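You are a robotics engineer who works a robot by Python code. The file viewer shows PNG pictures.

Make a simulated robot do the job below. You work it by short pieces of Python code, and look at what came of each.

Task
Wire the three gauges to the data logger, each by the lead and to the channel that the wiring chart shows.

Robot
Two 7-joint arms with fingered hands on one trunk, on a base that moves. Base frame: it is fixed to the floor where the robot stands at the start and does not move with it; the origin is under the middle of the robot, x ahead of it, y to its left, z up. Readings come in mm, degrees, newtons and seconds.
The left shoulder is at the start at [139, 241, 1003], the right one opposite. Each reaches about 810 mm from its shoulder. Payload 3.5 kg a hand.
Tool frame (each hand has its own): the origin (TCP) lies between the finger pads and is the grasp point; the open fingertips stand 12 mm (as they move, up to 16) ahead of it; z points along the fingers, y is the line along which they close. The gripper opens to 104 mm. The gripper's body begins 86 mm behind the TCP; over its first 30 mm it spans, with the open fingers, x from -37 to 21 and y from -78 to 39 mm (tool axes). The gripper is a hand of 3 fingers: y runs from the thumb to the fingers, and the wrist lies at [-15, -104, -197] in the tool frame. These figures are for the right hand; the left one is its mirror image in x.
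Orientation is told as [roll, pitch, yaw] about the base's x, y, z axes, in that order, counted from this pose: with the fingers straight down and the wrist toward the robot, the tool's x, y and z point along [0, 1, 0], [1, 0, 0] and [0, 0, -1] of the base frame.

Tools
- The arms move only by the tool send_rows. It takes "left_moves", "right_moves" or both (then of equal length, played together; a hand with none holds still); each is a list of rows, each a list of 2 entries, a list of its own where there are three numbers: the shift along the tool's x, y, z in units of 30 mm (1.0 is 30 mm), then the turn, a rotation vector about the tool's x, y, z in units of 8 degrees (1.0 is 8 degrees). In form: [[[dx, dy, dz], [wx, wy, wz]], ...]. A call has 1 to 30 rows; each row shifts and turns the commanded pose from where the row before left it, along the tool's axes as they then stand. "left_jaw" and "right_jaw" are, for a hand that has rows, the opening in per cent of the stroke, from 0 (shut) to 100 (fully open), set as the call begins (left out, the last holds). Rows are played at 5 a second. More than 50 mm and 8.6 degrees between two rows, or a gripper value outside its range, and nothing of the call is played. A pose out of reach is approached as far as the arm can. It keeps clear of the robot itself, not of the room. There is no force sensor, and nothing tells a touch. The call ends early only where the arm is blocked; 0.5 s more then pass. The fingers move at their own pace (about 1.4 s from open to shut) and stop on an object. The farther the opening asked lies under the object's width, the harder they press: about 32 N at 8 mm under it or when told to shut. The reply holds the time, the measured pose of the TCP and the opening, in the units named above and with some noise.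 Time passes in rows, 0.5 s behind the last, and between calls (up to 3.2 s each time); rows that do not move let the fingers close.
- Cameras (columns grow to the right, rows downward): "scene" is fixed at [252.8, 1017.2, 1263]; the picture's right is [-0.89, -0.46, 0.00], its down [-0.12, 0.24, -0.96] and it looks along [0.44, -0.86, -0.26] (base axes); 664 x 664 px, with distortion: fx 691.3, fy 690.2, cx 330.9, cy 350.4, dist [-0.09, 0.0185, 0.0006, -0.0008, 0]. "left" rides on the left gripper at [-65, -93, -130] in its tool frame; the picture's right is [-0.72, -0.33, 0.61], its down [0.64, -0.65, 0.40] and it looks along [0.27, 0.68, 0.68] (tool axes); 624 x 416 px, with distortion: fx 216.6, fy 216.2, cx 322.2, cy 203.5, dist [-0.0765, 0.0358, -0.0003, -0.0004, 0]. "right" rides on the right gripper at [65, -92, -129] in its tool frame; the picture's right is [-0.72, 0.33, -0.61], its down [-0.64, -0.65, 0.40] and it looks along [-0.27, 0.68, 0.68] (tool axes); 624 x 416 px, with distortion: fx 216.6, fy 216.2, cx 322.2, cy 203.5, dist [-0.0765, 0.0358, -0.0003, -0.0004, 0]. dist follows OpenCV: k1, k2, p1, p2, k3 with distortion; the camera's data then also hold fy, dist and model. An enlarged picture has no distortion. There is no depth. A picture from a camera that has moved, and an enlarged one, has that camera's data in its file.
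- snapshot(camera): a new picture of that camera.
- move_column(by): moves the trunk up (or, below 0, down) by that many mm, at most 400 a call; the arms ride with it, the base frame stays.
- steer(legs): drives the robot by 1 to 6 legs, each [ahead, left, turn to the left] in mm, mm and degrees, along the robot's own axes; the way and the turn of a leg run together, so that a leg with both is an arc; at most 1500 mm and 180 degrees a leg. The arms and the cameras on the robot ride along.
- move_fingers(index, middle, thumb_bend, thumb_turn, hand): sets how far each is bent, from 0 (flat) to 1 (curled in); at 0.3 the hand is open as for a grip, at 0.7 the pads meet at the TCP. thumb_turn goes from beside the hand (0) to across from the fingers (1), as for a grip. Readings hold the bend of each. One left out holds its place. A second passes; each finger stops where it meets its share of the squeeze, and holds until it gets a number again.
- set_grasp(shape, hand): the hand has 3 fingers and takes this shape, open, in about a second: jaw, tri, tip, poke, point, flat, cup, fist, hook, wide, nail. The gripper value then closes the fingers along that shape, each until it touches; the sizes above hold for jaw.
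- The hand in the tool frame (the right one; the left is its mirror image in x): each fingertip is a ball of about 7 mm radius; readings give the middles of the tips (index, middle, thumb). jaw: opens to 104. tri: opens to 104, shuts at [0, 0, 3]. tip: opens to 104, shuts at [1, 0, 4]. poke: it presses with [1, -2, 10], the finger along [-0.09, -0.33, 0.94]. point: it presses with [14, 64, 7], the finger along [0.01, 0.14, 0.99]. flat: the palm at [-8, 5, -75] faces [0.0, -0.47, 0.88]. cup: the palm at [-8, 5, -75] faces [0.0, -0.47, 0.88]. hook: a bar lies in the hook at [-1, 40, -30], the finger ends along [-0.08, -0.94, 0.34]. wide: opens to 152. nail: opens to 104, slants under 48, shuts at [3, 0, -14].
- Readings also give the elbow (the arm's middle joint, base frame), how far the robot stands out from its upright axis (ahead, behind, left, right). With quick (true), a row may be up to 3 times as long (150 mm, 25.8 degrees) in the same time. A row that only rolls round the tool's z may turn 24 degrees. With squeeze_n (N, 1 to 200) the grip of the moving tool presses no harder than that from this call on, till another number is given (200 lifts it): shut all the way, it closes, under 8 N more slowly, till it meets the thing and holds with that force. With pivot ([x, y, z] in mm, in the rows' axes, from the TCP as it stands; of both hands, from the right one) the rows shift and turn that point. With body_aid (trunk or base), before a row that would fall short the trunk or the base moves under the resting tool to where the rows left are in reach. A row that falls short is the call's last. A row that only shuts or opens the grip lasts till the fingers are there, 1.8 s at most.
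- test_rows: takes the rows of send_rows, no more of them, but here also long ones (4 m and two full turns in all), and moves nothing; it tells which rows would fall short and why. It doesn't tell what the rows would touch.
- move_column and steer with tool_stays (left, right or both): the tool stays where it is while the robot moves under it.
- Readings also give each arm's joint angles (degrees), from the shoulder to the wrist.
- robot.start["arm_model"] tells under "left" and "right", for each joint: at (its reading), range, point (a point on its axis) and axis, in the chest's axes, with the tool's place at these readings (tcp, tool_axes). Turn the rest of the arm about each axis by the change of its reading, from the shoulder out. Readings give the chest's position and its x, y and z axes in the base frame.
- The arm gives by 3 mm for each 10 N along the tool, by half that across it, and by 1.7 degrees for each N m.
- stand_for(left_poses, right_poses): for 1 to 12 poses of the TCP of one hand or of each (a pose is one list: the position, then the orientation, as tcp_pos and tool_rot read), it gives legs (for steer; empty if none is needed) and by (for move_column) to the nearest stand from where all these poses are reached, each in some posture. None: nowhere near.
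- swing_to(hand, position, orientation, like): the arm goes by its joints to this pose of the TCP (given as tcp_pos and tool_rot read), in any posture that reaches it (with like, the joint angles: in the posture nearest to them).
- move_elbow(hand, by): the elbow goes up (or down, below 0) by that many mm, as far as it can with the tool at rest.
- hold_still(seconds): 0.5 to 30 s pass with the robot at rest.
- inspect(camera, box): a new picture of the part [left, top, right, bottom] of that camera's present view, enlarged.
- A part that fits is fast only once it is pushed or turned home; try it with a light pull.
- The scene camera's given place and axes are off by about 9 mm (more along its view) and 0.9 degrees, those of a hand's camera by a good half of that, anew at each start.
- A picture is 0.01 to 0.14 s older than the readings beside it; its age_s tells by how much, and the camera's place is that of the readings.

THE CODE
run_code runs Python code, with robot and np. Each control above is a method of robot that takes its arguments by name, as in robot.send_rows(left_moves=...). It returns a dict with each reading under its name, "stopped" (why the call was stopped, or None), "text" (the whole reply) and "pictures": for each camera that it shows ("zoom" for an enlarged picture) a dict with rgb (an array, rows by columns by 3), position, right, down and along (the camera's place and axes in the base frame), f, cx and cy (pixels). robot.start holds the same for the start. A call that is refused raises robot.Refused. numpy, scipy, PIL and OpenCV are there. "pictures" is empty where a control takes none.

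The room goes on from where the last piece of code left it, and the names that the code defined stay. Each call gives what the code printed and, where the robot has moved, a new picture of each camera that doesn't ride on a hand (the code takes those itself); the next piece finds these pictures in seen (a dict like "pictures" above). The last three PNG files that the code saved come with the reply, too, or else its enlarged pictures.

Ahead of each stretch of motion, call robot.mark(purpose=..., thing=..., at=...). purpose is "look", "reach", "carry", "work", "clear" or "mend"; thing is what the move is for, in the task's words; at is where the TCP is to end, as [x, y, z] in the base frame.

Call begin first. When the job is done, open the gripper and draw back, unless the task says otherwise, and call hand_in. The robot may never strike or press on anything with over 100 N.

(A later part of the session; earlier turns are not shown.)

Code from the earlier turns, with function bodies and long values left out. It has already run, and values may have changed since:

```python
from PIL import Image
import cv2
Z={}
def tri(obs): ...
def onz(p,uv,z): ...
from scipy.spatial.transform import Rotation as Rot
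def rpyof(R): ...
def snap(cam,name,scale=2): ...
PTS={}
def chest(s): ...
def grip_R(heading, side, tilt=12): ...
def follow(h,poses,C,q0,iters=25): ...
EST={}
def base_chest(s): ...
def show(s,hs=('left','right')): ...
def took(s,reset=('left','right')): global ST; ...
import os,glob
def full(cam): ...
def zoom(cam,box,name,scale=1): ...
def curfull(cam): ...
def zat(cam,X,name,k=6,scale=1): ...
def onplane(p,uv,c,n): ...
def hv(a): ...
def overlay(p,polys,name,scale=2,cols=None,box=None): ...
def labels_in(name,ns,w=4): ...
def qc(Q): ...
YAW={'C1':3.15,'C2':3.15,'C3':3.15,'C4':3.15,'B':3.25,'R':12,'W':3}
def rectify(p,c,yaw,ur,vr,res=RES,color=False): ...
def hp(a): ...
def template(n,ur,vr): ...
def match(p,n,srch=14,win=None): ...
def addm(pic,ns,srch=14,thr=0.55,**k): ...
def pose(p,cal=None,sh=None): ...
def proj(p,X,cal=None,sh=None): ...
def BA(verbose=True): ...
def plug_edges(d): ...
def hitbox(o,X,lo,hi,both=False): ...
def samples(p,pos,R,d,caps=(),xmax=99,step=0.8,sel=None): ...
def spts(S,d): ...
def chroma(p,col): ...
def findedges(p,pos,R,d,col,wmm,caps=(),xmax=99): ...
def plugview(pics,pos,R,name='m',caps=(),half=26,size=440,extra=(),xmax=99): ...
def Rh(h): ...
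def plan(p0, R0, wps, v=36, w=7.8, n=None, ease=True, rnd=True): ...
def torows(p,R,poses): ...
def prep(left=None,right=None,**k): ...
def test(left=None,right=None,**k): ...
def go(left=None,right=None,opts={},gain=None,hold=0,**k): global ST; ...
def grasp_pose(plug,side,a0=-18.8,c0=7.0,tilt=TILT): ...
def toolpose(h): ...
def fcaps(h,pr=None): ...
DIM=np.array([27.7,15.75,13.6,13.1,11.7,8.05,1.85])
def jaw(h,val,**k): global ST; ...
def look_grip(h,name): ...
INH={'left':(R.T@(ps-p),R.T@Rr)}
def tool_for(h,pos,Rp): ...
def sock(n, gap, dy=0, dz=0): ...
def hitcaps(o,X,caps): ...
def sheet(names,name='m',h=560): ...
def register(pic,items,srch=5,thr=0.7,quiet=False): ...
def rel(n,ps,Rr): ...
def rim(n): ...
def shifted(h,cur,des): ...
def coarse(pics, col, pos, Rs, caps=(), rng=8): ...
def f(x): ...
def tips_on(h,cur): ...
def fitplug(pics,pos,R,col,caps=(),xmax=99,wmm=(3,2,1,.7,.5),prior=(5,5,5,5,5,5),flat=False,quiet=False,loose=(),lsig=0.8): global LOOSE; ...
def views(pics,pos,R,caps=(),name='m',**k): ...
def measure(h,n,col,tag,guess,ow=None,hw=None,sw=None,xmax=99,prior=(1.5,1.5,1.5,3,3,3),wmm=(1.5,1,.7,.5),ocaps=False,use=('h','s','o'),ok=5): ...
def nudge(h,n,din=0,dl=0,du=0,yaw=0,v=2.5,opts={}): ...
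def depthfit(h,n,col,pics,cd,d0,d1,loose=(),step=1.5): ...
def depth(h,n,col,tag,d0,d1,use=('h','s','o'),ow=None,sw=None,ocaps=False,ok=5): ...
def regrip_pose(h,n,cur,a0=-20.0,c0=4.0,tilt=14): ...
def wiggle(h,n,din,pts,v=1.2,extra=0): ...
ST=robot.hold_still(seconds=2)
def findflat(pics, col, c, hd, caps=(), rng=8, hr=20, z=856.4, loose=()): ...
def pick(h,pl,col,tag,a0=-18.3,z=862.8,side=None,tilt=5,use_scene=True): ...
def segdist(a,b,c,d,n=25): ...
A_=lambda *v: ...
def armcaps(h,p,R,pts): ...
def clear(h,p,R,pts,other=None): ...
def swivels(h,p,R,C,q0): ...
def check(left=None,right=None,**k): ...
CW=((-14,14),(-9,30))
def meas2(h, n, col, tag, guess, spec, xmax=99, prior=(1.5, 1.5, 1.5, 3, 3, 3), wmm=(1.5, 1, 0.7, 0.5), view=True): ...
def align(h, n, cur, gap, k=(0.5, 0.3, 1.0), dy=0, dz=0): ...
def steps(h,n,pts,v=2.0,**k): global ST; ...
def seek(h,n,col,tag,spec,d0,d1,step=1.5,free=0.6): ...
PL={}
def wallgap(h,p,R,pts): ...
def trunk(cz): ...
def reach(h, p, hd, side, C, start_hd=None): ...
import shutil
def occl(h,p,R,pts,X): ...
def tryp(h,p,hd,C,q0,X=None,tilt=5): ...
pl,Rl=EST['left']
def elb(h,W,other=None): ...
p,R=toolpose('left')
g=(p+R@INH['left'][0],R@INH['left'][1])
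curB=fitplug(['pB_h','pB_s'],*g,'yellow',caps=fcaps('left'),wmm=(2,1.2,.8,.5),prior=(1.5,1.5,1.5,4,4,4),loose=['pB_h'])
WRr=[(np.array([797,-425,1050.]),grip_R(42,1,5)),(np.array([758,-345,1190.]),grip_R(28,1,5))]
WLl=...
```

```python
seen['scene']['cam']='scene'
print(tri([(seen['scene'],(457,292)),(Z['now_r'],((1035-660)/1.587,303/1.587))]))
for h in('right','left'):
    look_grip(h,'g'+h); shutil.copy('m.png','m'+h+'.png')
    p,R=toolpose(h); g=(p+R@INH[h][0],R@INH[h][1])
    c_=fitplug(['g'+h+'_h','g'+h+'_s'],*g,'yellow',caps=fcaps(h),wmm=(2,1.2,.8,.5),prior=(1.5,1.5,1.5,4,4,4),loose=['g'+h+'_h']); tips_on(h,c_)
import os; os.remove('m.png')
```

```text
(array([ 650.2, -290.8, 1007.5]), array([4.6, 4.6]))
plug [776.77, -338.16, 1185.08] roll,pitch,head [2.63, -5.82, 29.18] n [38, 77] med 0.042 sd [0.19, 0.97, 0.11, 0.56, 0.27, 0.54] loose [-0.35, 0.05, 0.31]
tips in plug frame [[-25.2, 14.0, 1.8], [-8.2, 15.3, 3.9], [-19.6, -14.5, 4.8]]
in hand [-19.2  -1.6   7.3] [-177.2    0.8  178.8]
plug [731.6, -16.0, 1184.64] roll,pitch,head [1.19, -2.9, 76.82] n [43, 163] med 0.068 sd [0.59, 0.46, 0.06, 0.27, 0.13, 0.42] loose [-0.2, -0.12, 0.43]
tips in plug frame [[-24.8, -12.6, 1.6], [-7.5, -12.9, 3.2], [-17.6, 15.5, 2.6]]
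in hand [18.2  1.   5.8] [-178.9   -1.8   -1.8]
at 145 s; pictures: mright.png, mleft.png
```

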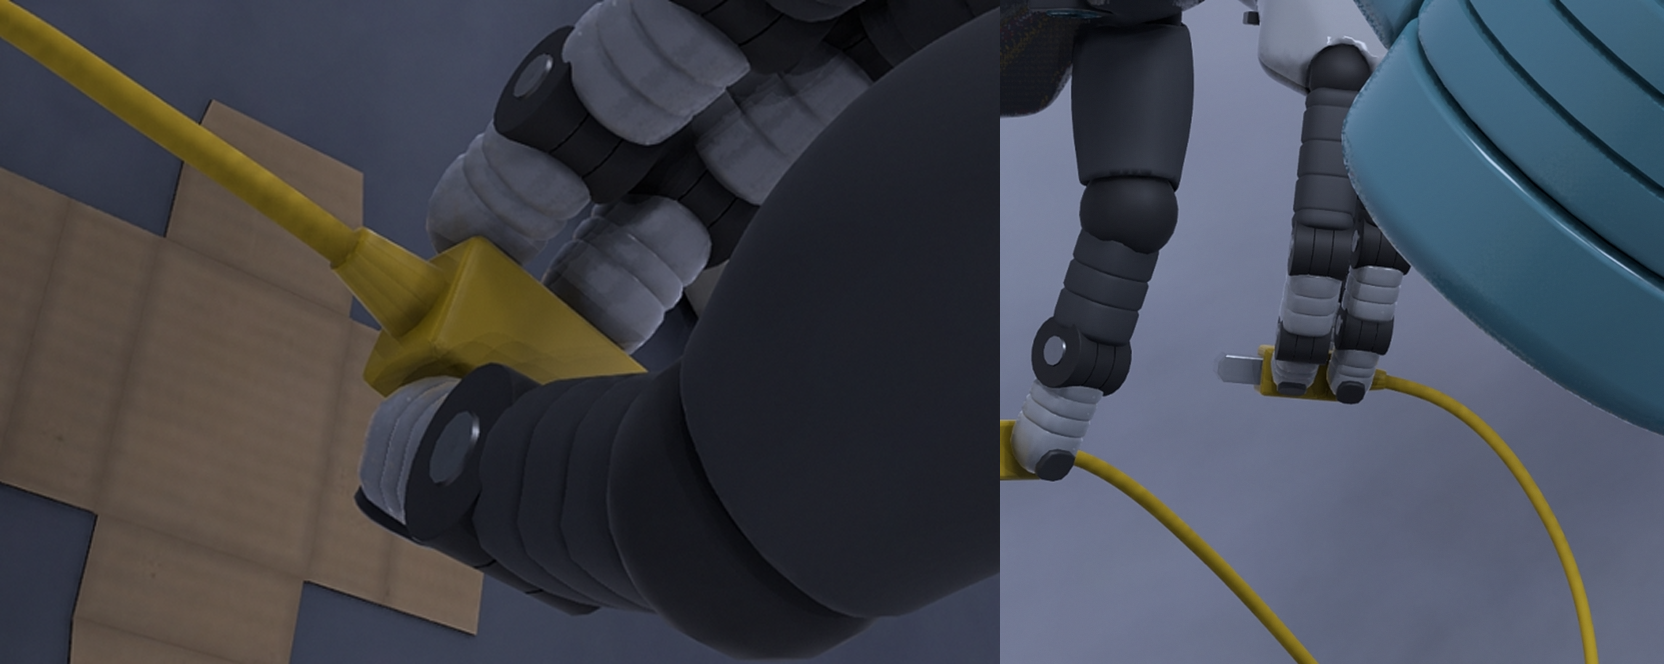

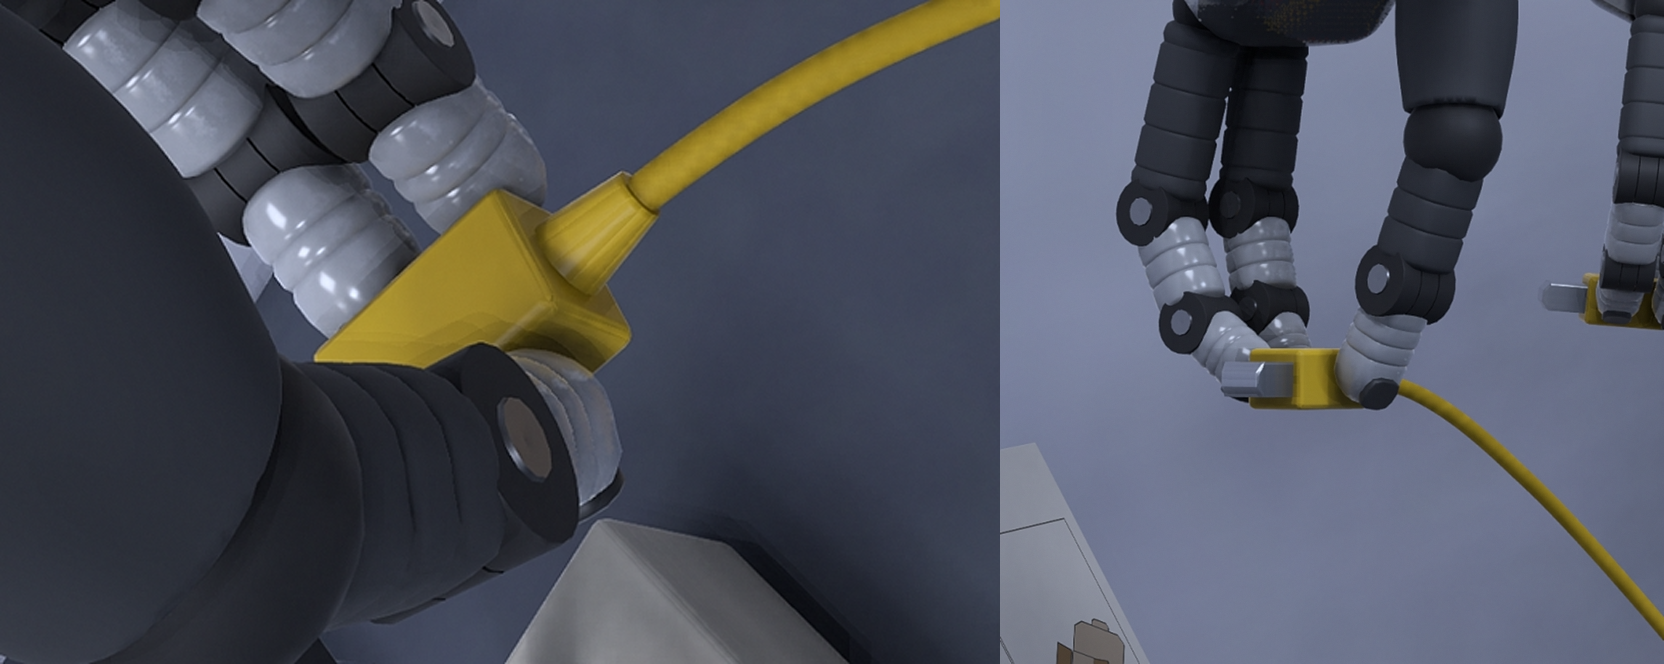

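```python
robot.mark(purpose='carry',thing='yellow lead',at=[749,445,1190])
r=took(robot.steer(legs=[[-32,790,0]])); show(r)
c=snap('right','now_r',0); l=snap('left','now_l',0); sheet(['now_r','now_l'],'m',600)
```

```text
t 149.8 stopped None base [308.6, 492.7, -2.1] chest [351.9, 493.3, 1206.5] out [553.0, 240.0, 586.0, 394.0]
left [722.3, 765.6, 1189.0] [4.8, 0.1, -15.6] w 14.0 q [126.2, 72.4, -80.7, 127.4, 91.5, -89.3, 41.1] elb [491.0, 1004.4, 1267.1] tips [[-6.1, 14.4, 3.6], [11.2, 14.2, 2.6], [-0.4, -12.6, 3.2]]
right [751.1, 453.5, 1190.5] [-5.0, 0.1, 117.4] w 12.4 q [120.8, 22.7, -90.9, 78.7, 140.1, -80.0, -62.7] elb [623.9, 150.3, 1318.3] tips [[6.3, 11.8, 5.2], [-10.6, 13.3, 2.8], [0.2, -16.7, 3.5]]
at 150 s; pictures: scene, m.png
```

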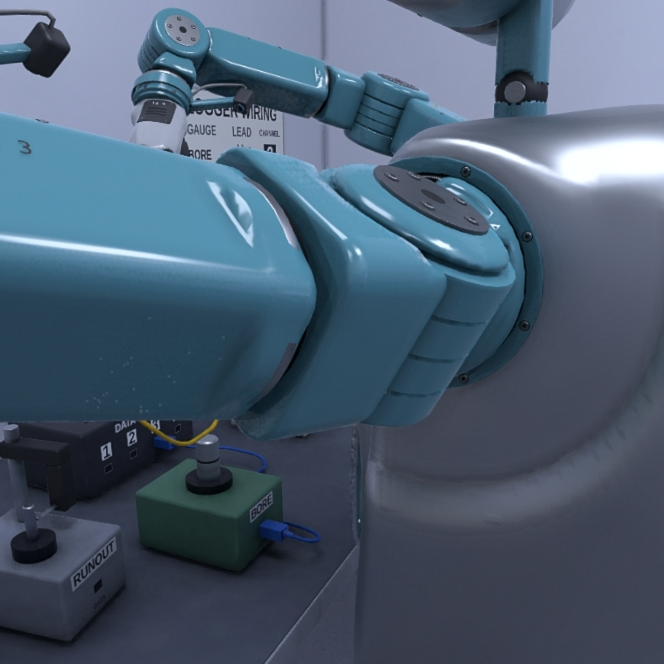

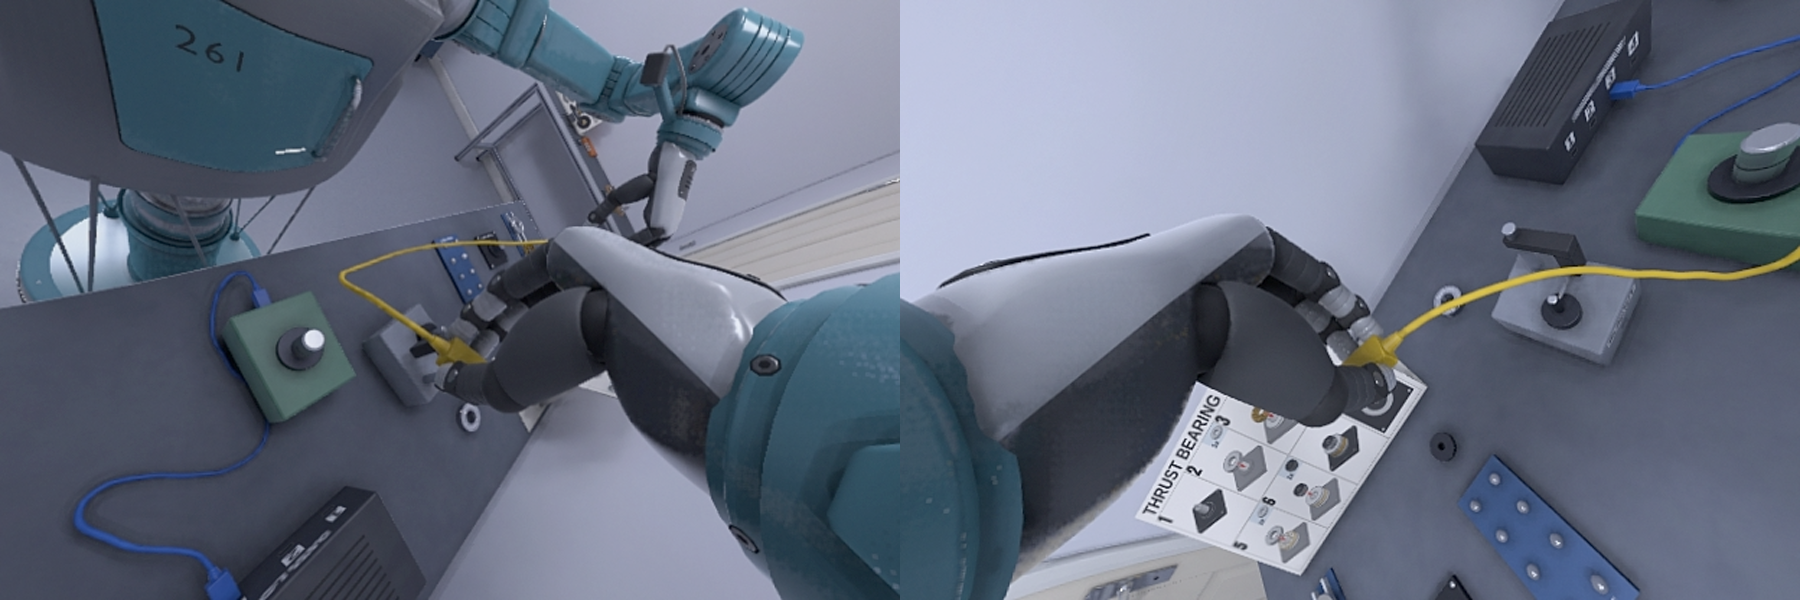

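```python
tp,tR=tool_for('right',*sock('C2',9)); print(tp,rpyof(tR))
# keep the hand nearer its usual tilt; the plug's pitch is measured again at the socket
INH['right']=(np.array([-19.2,-1.6,7.3]),Rot.from_euler('xyz',[-178.5,-2.5,178.8],degrees=True).as_matrix())
tp,tR=tool_for('right',*sock('C2',9)); print(tp,rpyof(tR))
WRr=[(np.array([848,390,1180.]),grip_R(12,1,5)),(np.array([848,380,1020.]),grip_R(2,1,4)),(tp+[-4,0,35],tR),(tp,tR,16)]
WLl=[(np.array([875,700,1215.]),grip_R(80,-1,5)),(np.array([885,660,1215.]),grip_R(82,-1,5),10),(np.array([885,625,1200.]),grip_R(85,-1,5),9)]
print(check(left=WLl,right=WRr,v=32))
PS,_=prep(WLl,WRr,v=32); C=chest(ST)
O=follow('left',PS['left'],C,ST['left_joint angles'],10); print(occl('left',*PS['left'][-1],O[-1][3],PTS['C2']))
for a,b in zip(PS['left'],PS['right']): print(np.round(a[0]),np.round(b[0]),round(np.linalg.norm(a[0]-b[0])))
```

```text
[846.5 382.8 889.6] [ 0.8  2.8 92.1]
[846.1 382.5 888.5] [-2.5  1.4 92.1]
{'left': (184, 'thumb', 'Rpost', 15), 'right': (53, 'fore', 'Wspindle', 15), 'both': (229, 'palm', 'fing', 0)}
left err 0.0 marg 19 elbz 1270 j4min 89 [121.  31. -88.  89.  78. -87.  52.] elbow [ 633.8  855.9 1316.5]
right err 0.0 marg 27 elbz 1121 j4min 63 [ 79.  28. -81.  70. 104. -63. -62.] elbow [ 626.   127.5 1121.1]
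rows 16 every row is in reach
left 
True
(46, 'upper')
[ 737.  759. 1192.] [ 765.  444. 1189.] 316
[ 764.  748. 1196.] [ 790.  428. 1186.] 321
[ 791.  736. 1201.] [ 815.  411. 1184.] 326
[ 818.  724. 1205.] [ 836.  398. 1176.] 329
[ 845.  713. 1210.] [ 847.  389. 1157.] 328
[ 866.  702. 1213.] [ 848.  387. 1128.] 327
[ 877.  692. 1215.] [ 848.  385. 1098.] 330
[ 879.  683. 1215.] [ 848.  383. 1068.] 336
[ 882.  674. 1215.] [ 848.  381. 1038.] 344
[ 884.  665. 1215.] [ 847.  381. 1007.] 354
[ 885.  657. 1213.] [845. 381. 977.] 365
[ 885.  649. 1210.] [844. 382. 947.] 377
[ 885.  641. 1207.] [843. 382. 923.] 386
[ 885.  633. 1204.] [844. 383. 905.] 392
[ 885.  628. 1201.] [846. 383. 894.] 395
[ 885.  625. 1200.] [846. 383. 888.] 397
at 150 s; pictures: scene
```

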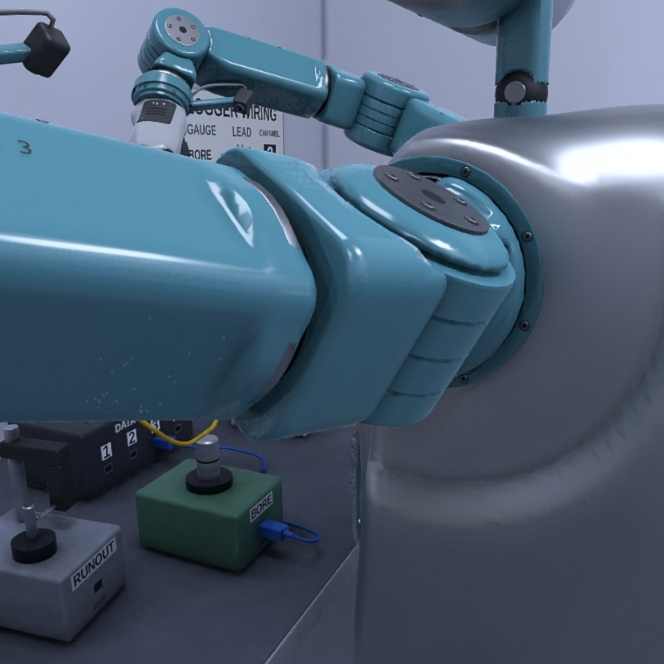

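```python
robot.mark(purpose='carry',thing='yellow lead: plug to channel 2',at=[846,383,888])
WRr=[(np.array([846,390,1180.]),grip_R(12,1,5)),(np.array([843,381,1020.]),grip_R(2,1,4)),(tp+[-8,0,30],tR),(tp,tR,14)]
r=go(left=WLl,right=WRr,v=32)
c=snap('right','now_r',0); l=snap('left','now_l',0); sheet(['now_r','now_l'],'now',600)
p,R=toolpose('right'); g=(p+R@INH['right'][0],R@INH['right'][1]); rel('C2',*g)
zat('right',g[0]+[8,0,0],'t_r',2.6,0); zat('scene',g[0]+[5,0,0],'t_s',6,0); sheet(['t_r','t_s'],'m',660)
```

```text
left meas-cmd [ 2.   0.2 -1.2] [ 0.1 -0.1 -0.1]
right meas-cmd [ 0.8  0.7 -1.5] [-0.  -0.2  0.2]
t 153.5 stopped None base [308.6, 492.9, -2.1] chest [352.0, 493.1, 1206.7] out [630.0, 240.0, 437.0, 423.0]
left [887.0, 625.2, 1198.8] [4.9, 0.1, -4.9] w 14.0 q [120.6, 31.1, -87.0, 87.9, 77.1, -87.4, 51.9] elb [633.4, 856.4, 1312.3] tips [[-6.1, 14.4, 3.6], [11.2, 14.2, 2.6], [-0.4, -12.6, 3.2]]
right [846.9, 383.2, 887.0] [-2.7, 1.4, 91.9] w 12.4 q [91.6, 26.6, -104.1, 69.4, 124.1, -51.6, -67.9] elb [637.2, 133.6, 1170.0] tips [[6.3, 11.8, 5.2], [-10.6, 13.3, 2.8], [0.2, -16.7, 3.5]]
["left joints allow a turn about the tool's z of: [90.0, -90.0]", "right joints allow a turn about the tool's z of: [30.0, -40.0]"]
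tip rel. socket (in,left,up) [-7.9, 0.29, -1.29] roll,pitch(down+),yaw [0.04, -0.17, -0.15]
at 153 s; pictures: scene, now.png, m.png
```

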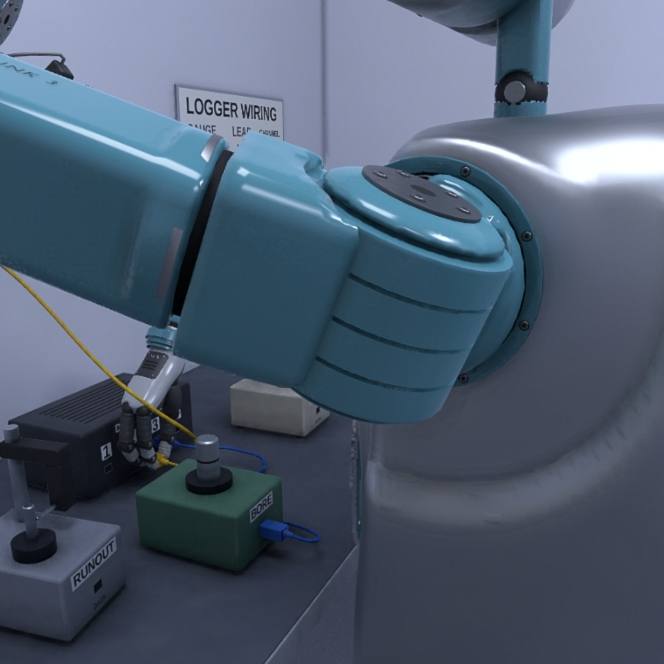

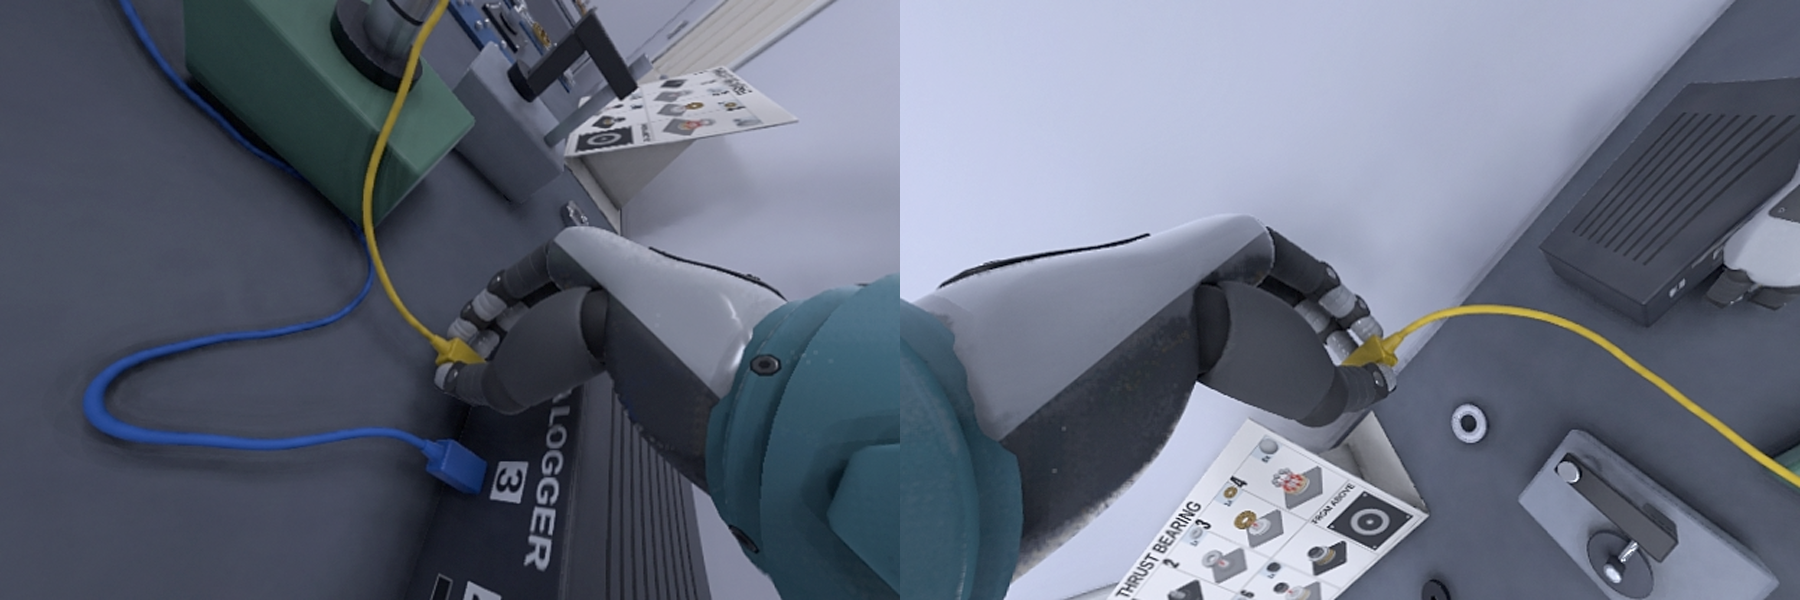

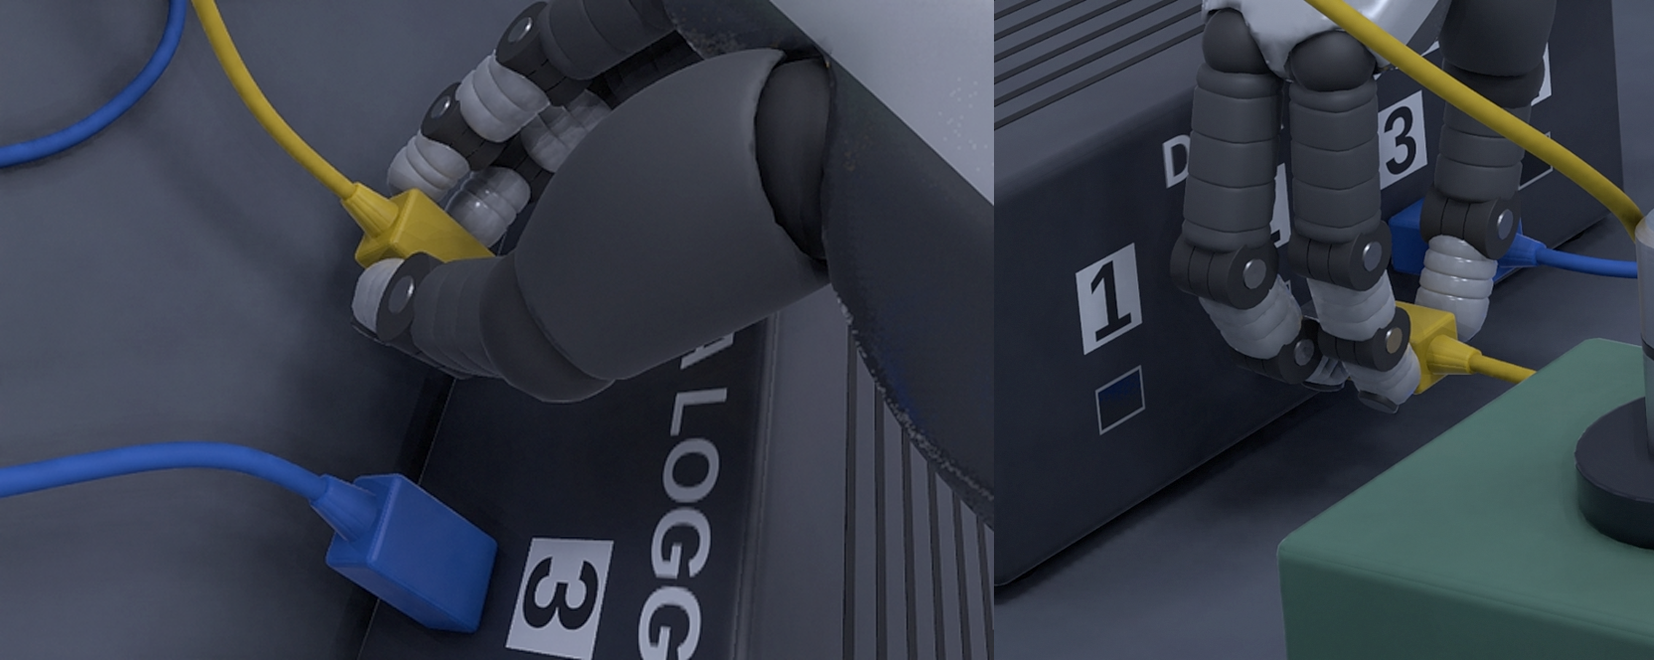

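```python
LW=((-14,14),(10,30))
SP2=[('right',2.6,(8,-22,0),[('C3',LW)]),('scene',6,(5,10,0),[('C1',CW),('C3',((-14,6),(10,30)))])]
cur=meas2('right','C2','yellow','c2a',g,SP2)
```

```text
reg c2a_right C3 ((-14, 14), (10, 30)) 0.99 [0.73, -0.78]
 shot [0.72, -0.55, 0.21, 0.01, 0.01, -0.01]
 reg c2a_scene C1 ((-14, 14), (-9, 30)) 0.99 [-0.07, 0.07]
 reg c2a_scene C3 ((-14, 6), (10, 30)) 0.94 [0.01, 0.04]
 shot [0.03, 0.02, 0.07, -0.0, -0.0, -0.0]
plug [867.0, 383.15, 881.52] roll,pitch,head [-3.19, -0.39, 2.97] n [38, 24] med 0.017 sd [0.13, 0.17, 0.21, 2.31, 0.59, 0.55] loose []
tip rel. socket (in,left,up) [-7.57, 1.52, -0.47] roll,pitch(down+),yaw [-3.19, -0.39, -0.29]
tips in plug frame [[-25.6, 12.6, 0.7], [-8.8, 13.7, 3.8], [-20.1, -16.0, 1.7]]
in hand [-19.5  -0.4   6.5] [178.3  -2.3 178.9]
at 153 s; pictures: m.png
```

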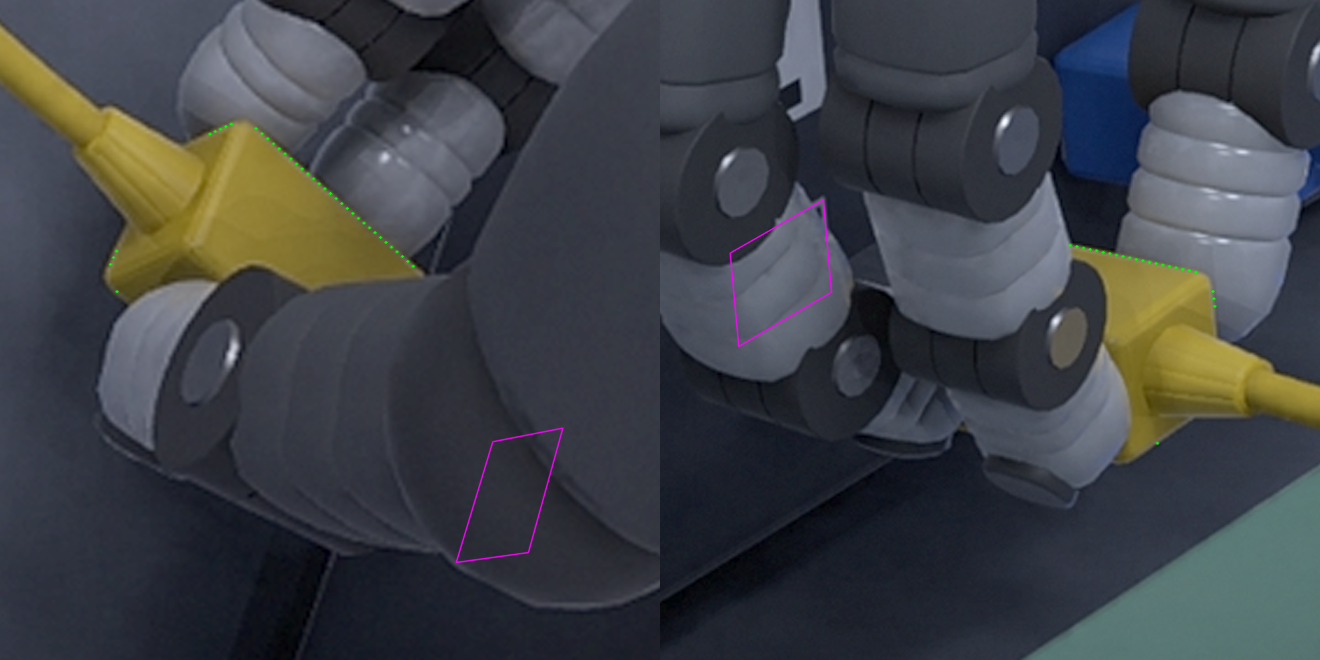

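```python
caps=[(a,b,r-2.8) for a,b,r in fcaps('right')]
c2=fitplug(['c2a_right','c2a_scene'],*cur,'yellow',caps=caps,wmm=(1.2,.8,.5),prior=(1.5,1.5,1.5,4,4,4)); rel('C2',*c2)
views(['c2a_right','c2a_scene'],*c2,caps,half=24)
```

```text
plug [867.05, 383.17, 881.59] roll,pitch,head [-2.89, -0.59, 3.07] n [43, 30] med 0.021 sd [0.14, 0.17, 0.19, 1.52, 0.57, 0.53] loose []
tip rel. socket (in,left,up) [-7.51, 1.56, -0.35] roll,pitch(down+),yaw [-2.89, -0.59, -0.19]
at 153 s; pictures: m.png
```

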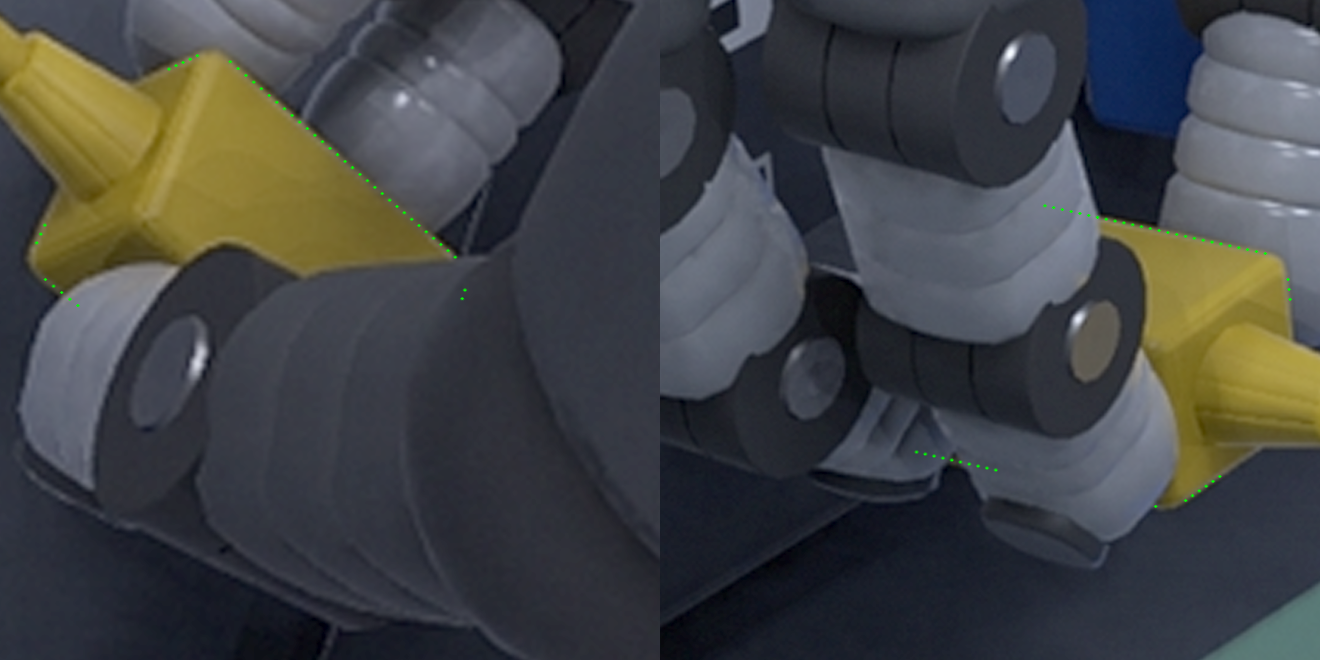

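```python
cur=c2
des,wp=align('right','C2',cur,1.3,k=(0.7,0.3,1.0),dy=-0.15,dz=0.15)
print(np.round(wp[0]-EST['right'][0],2),rpyof(wp[1]))
r=go(right=[wp],v=3,w=1.5)
_f=fcaps
def fcaps_t(h,pr=None): return [(a,b,r-1.8) for a,b,r in _f(h,pr)]
fcaps=fcaps_t
cur=meas2('right','C2','yellow','c2b',des,SP2,prior=(1.5,1.5,1.5,2,2,2))
```

```text
[ 6.3 -1.7  0.6] [-2.4 -0.6 92.2]
right meas-cmd [1.1 0.4 1.2] [0.  0.1 0.2]
t 154.6 stopped None base [308.6, 492.9, -2.1] chest [351.9, 493.2, 1206.7] out [630.0, 240.0, 437.0, 421.0]
right [854.0, 381.7, 889.4] [-2.3, -0.6, 92.0] w 12.4 q [90.0, 26.3, -101.9, 66.1, 126.1, -53.5, -71.2] elb [637.0, 132.8, 1164.8] tips [[6.3, 11.8, 5.2], [-10.6, 13.3, 2.8], [0.2, -16.7, 3.5]]
["right joints allow a turn about the tool's z of: [30.0, -40.0]"]
 reg c2b_right C3 ((-14, 14), (10, 30)) 0.98 [0.99, -0.21]
 shot [0.38, -0.81, 0.29, 0.01, 0.01, -0.0]
 reg c2b_scene C1 ((-14, 14), (-9, 30)) 0.98 [-0.07, 0.09]
 reg c2b_scene C3 ((-14, 6), (10, 30)) 0.97 [-0.11, 0.07]
 shot [0.02, 0.03, -0.04, 0.0, 0.0, -0.0]
plug [873.18, 381.89, 883.02] roll,pitch,head [-1.18, 0.01, 3.4] n [43, 28] med 0.046 sd [0.19, 0.22, 0.25, 1.59, 0.73, 0.66] loose []
tip rel. socket (in,left,up) [-1.47, 0.01, 0.95] roll,pitch(down+),yaw [-1.18, 0.01, 0.15]
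tips in plug frame [[-25.4, 12.4, 0.9], [-8.6, 13.4, 4.0], [-20.1, -16.3, 1.9]]
in hand [-19.4   0.    6.7] [178.3  -2.3 178.6]
at 155 s; pictures: scene, m.png
```

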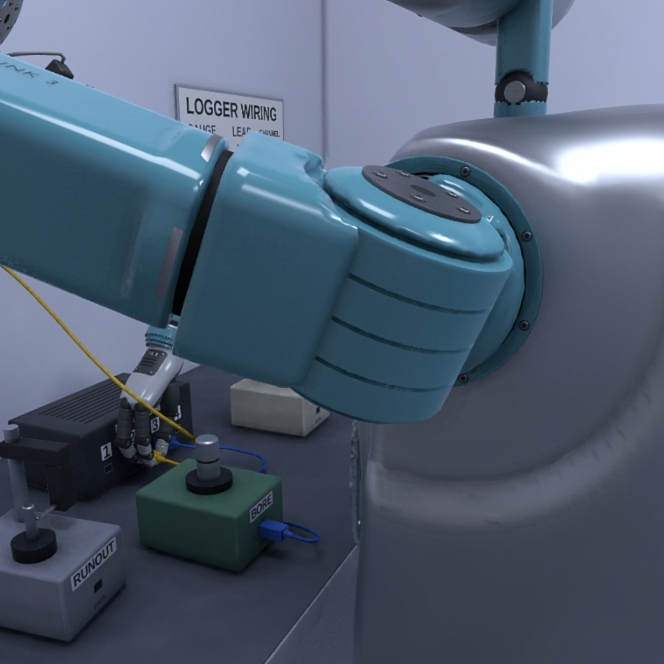

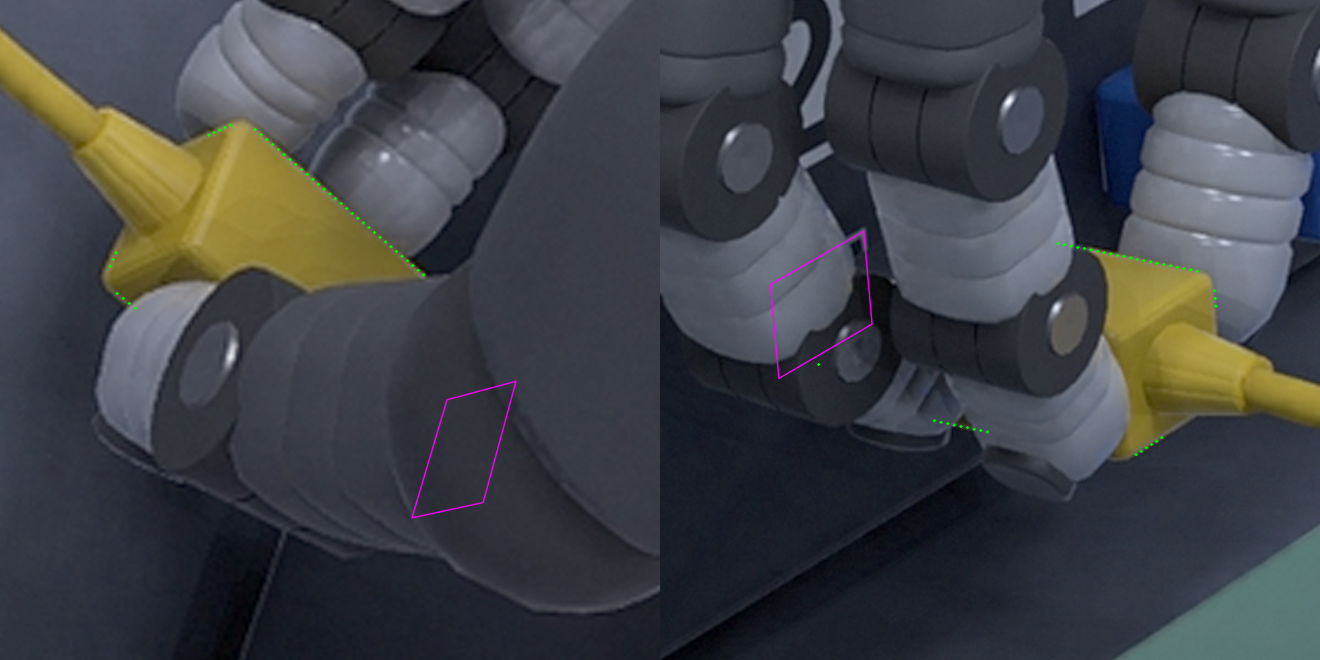

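```python
robot.mark(purpose='work',thing='yellow plug into channel 2',at=[868,382,888])
steps('right','C2',[(0.3,0,-0.9),(1.2,0,-1.0),(2.6,0,-1.0),(4.0,0,-0.9),(5.4,0,-0.9)])
g2=(cur[0]+5.2*hv(YAW['C2'])+[0,0,-0.8],cur[1])
cur=meas2('right','C2','yellow','c2c',g2,SP2,prior=(2.5,1.5,1.5,2,2,2),xmax=5,wmm=(2.2,1.5,1,.7,.5))
```

```text
right meas-cmd [0.7 1.3 0.4]
t 155.8 stopped None base [308.6, 492.9, -2.1] chest [351.9, 493.1, 1206.7] out [630.0, 240.0, 437.0, 416.0]
right [859.0, 382.9, 887.7] [-2.3, -0.6, 92.0] w 11.7 q [89.7, 25.4, -101.3, 64.0, 126.3, -54.4, -72.1] elb [638.8, 135.2, 1159.8] tips [[5.4, 10.6, 4.7], [-10.8, 12.1, 3.8], [-0.4, -15.9, 2.6]]
["right joints allow a turn about the tool's z of: [30.0, -30.0]"]
 reg c2c_right C3 ((-14, 14), (10, 30)) 0.98 [0.41, -1.54]
 shot [1.14, -0.35, 0.12, 0.01, 0.01, -0.01]
 reg c2c_scene C1 ((-14, 14), (-9, 30)) 0.98 [-0.06, 0.08]
 reg c2c_scene C3 ((-14, 6), (10, 30)) 0.76 [-0.21, 0.12]
 shot [0.02, 0.02, 0.0, -0.0, 0.0, -0.0]
plug [874.67, 381.23, 880.29] roll,pitch,head [-0.35, 5.82, 0.4] n [48, 39] med 0.03 sd [0.14, 0.13, 0.11, 0.78, 0.34, 0.4] loose []
tip rel. socket (in,left,up) [-0.1, -1.42, -3.12] roll,pitch(down+),yaw [-0.35, 5.82, -2.86]
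tips in plug frame [[-21.6, 11.3, 0.3], [-5.8, 13.2, 3.5], [-15.4, -15.1, 2.9]]
in hand [-15.7  -1.3   7.9] [ 179.    -8.1 -178.3]
at 156 s; pictures: scene, m.png
```

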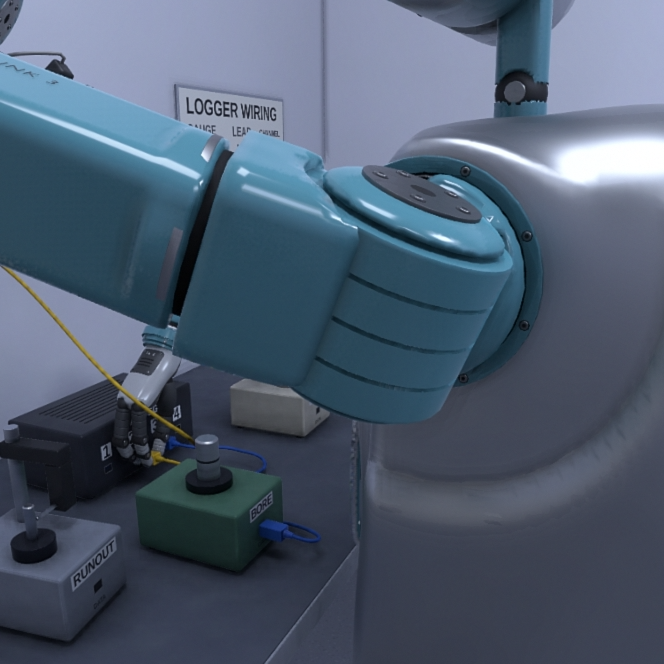

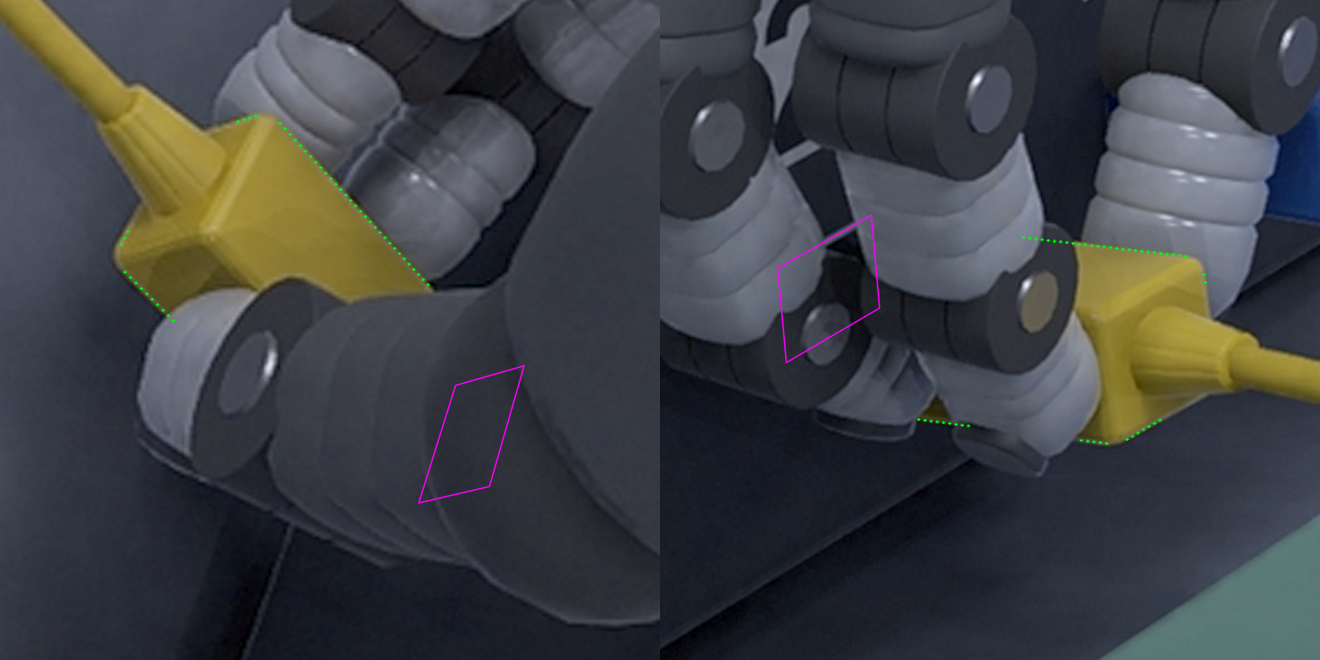

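```python
curC=cur
def wire(n,pose_,c,half=12,size=560,sockn=None,gam=0.55):
    p=Z[n]; pos,R=pose_; uv=proj(p,c)[0]; o,A=pose(p); k=p['f']/((c-o)@A[:,2]); s=size/(2*half*k)
    M=np.array([[s,0,size/2-s*uv[0]],[0,s,size/2-s*uv[1]]]); im=cv2.warpAffine(np.asarray(p['rgb']).astype(np.uint8),M,(size,size),flags=cv2.INTER_CUBIC)
    im=np.uint8(255*(im/255.)**gam); im0=im.copy()
    for kind,a,b,n1,n2 in plug_edges(DIM):
        Q=pos+np.array([a,b])@R.T; v=R.T@(o-pos)-(a+b)/2
        if n1@v>0 or n2@v>0: cv2.polylines(im,[np.round((proj(p,Q)*s+M[:,2])*16).astype(np.int32)],False,(0,255,0) if kind=='nose' else (255,255,0),1,cv2.LINE_AA,4)
    if sockn: cv2.polylines(im,[np.round((proj(p,rim(sockn))*s+M[:,2])*16).astype(np.int32)],True,(255,0,255),1,cv2.LINE_AA,4)
    return np.vstack([im0,im])
pb=(np.array([873.18,381.89,883.02]),Rot.from_euler('xyz',[-1.18,0.01,3.4],degrees=True).as_matrix())
ims=[wire(n,q,PTS['C2']+[-7,0,2],sockn='C2',size=520) for n,q in(('c2a_scene',c2),('c2b_scene',pb),('c2c_scene',curC))]
Image.fromarray(np.hstack(ims)).save('m.png'); print(DIM, rim('C2')-PTS['C2'])
```

```text
[27.7 15.8 13.6 13.1 11.7  8.1  1.9] [[-0.4  6.9  5. ]
 [ 0.4 -6.9  5. ]
 [ 0.4 -6.9 -5. ]
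 [-0.4  6.9 -5. ]]
at 156 s; pictures: m.png
```

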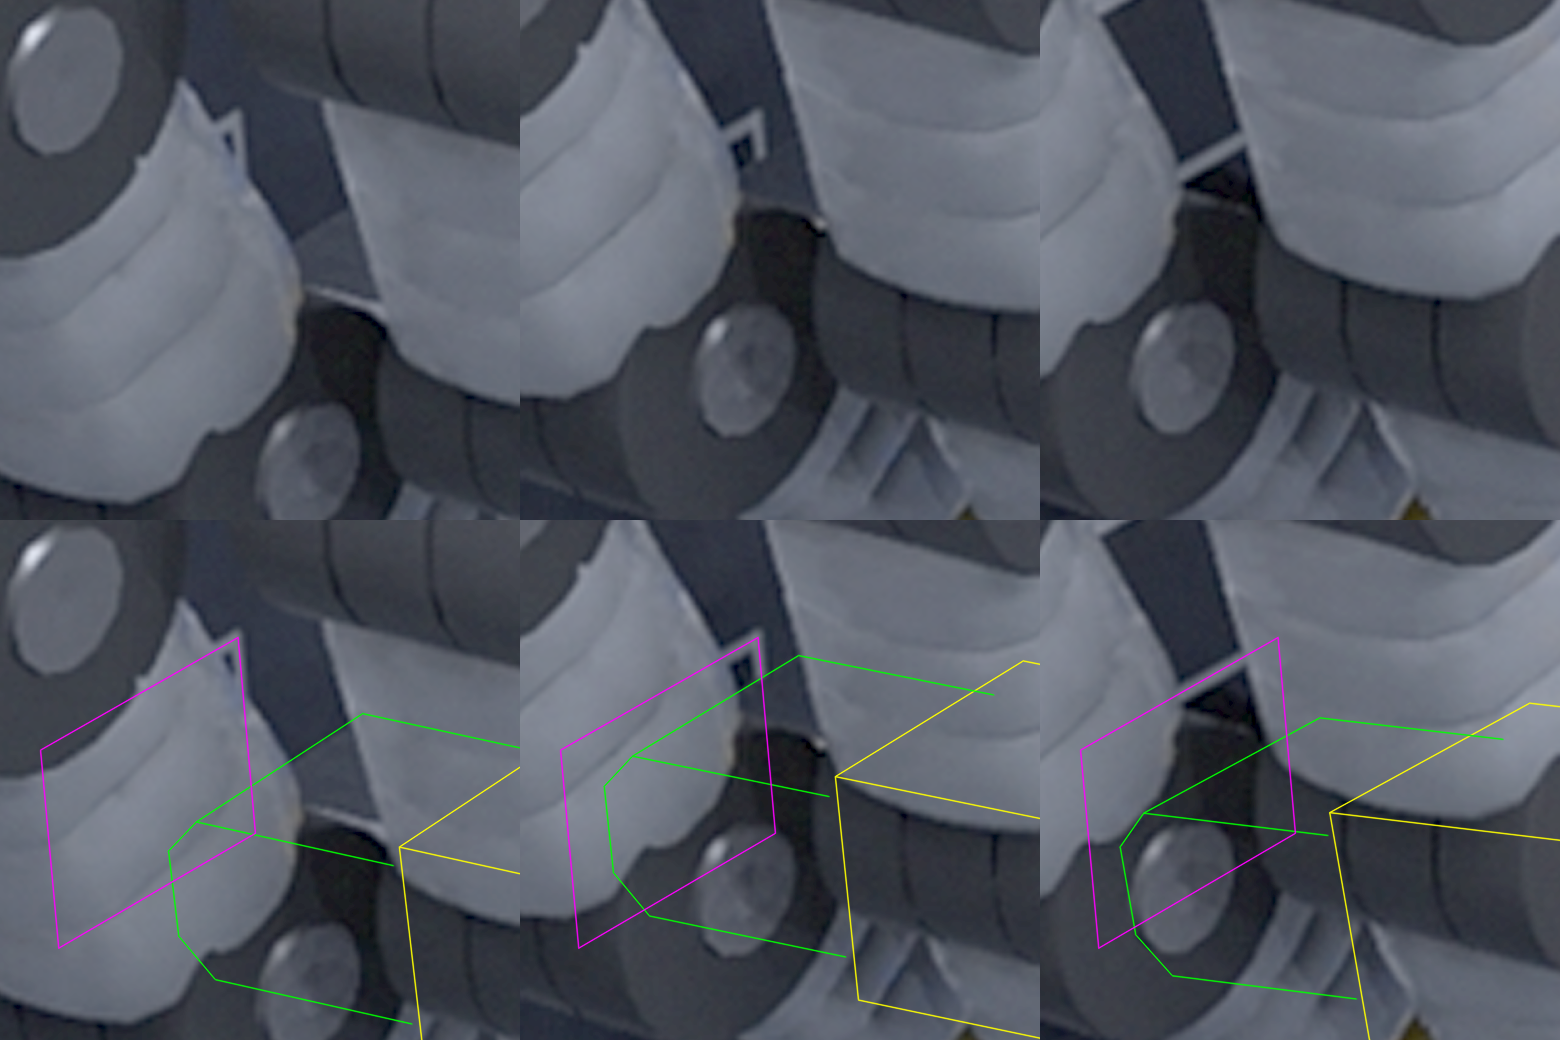

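```python
out=[]
for t in('j1','j2'):
    names=[t+'_left',t+'_right',t+'_scene']
    best=None
    for gap in (1,3,5,7,9):
        try: q=fitplug(names,*sock('C3',gap),'blue',wmm=(2,1.2,.7,.5),prior=(2,2,2,3,3,3),quiet=True)
        except Exception as e: continue
        sc=0
        for pic in names:
            fe=findedges(Z[pic],*q,DIM,'blue',0.6)
            if fe:
                X_,_=spts([e[0] for e in fe],DIM); uv=proj(Z[pic],q[0]+X_@q[1].T)
                sc+=(np.abs(((uv-np.array([e[1] for e in fe]))*np.array([e[2] for e in fe])).sum(1)/np.array([e[3] for e in fe]))<0.25).sum()
        if best is None or sc>best[0]: best=(sc,q)
    q=best[1]; rel('C3',*q); out.append(wire(t+'_scene',q,PTS['C3']+[-7,0,2],sockn='C3',size=520))
zat('scene',PL['rN'][0],'rN_s',12,0)
out.append(wire('x_rN_scene',PL['rN'],PL['rN'][0]+[6,0,0],size=520))
Image.fromarray(np.hstack(out)).save('m.png')
```

```text
tip rel. socket (in,left,up) [-8.88, -2.21, 0.15] roll,pitch(down+),yaw [-1.42, -2.41, 0.2]
tip rel. socket (in,left,up) [-11.35, 1.59, 0.04] roll,pitch(down+),yaw [-2.28, -2.56, 1.04]
at 156 s; pictures: m.png
```

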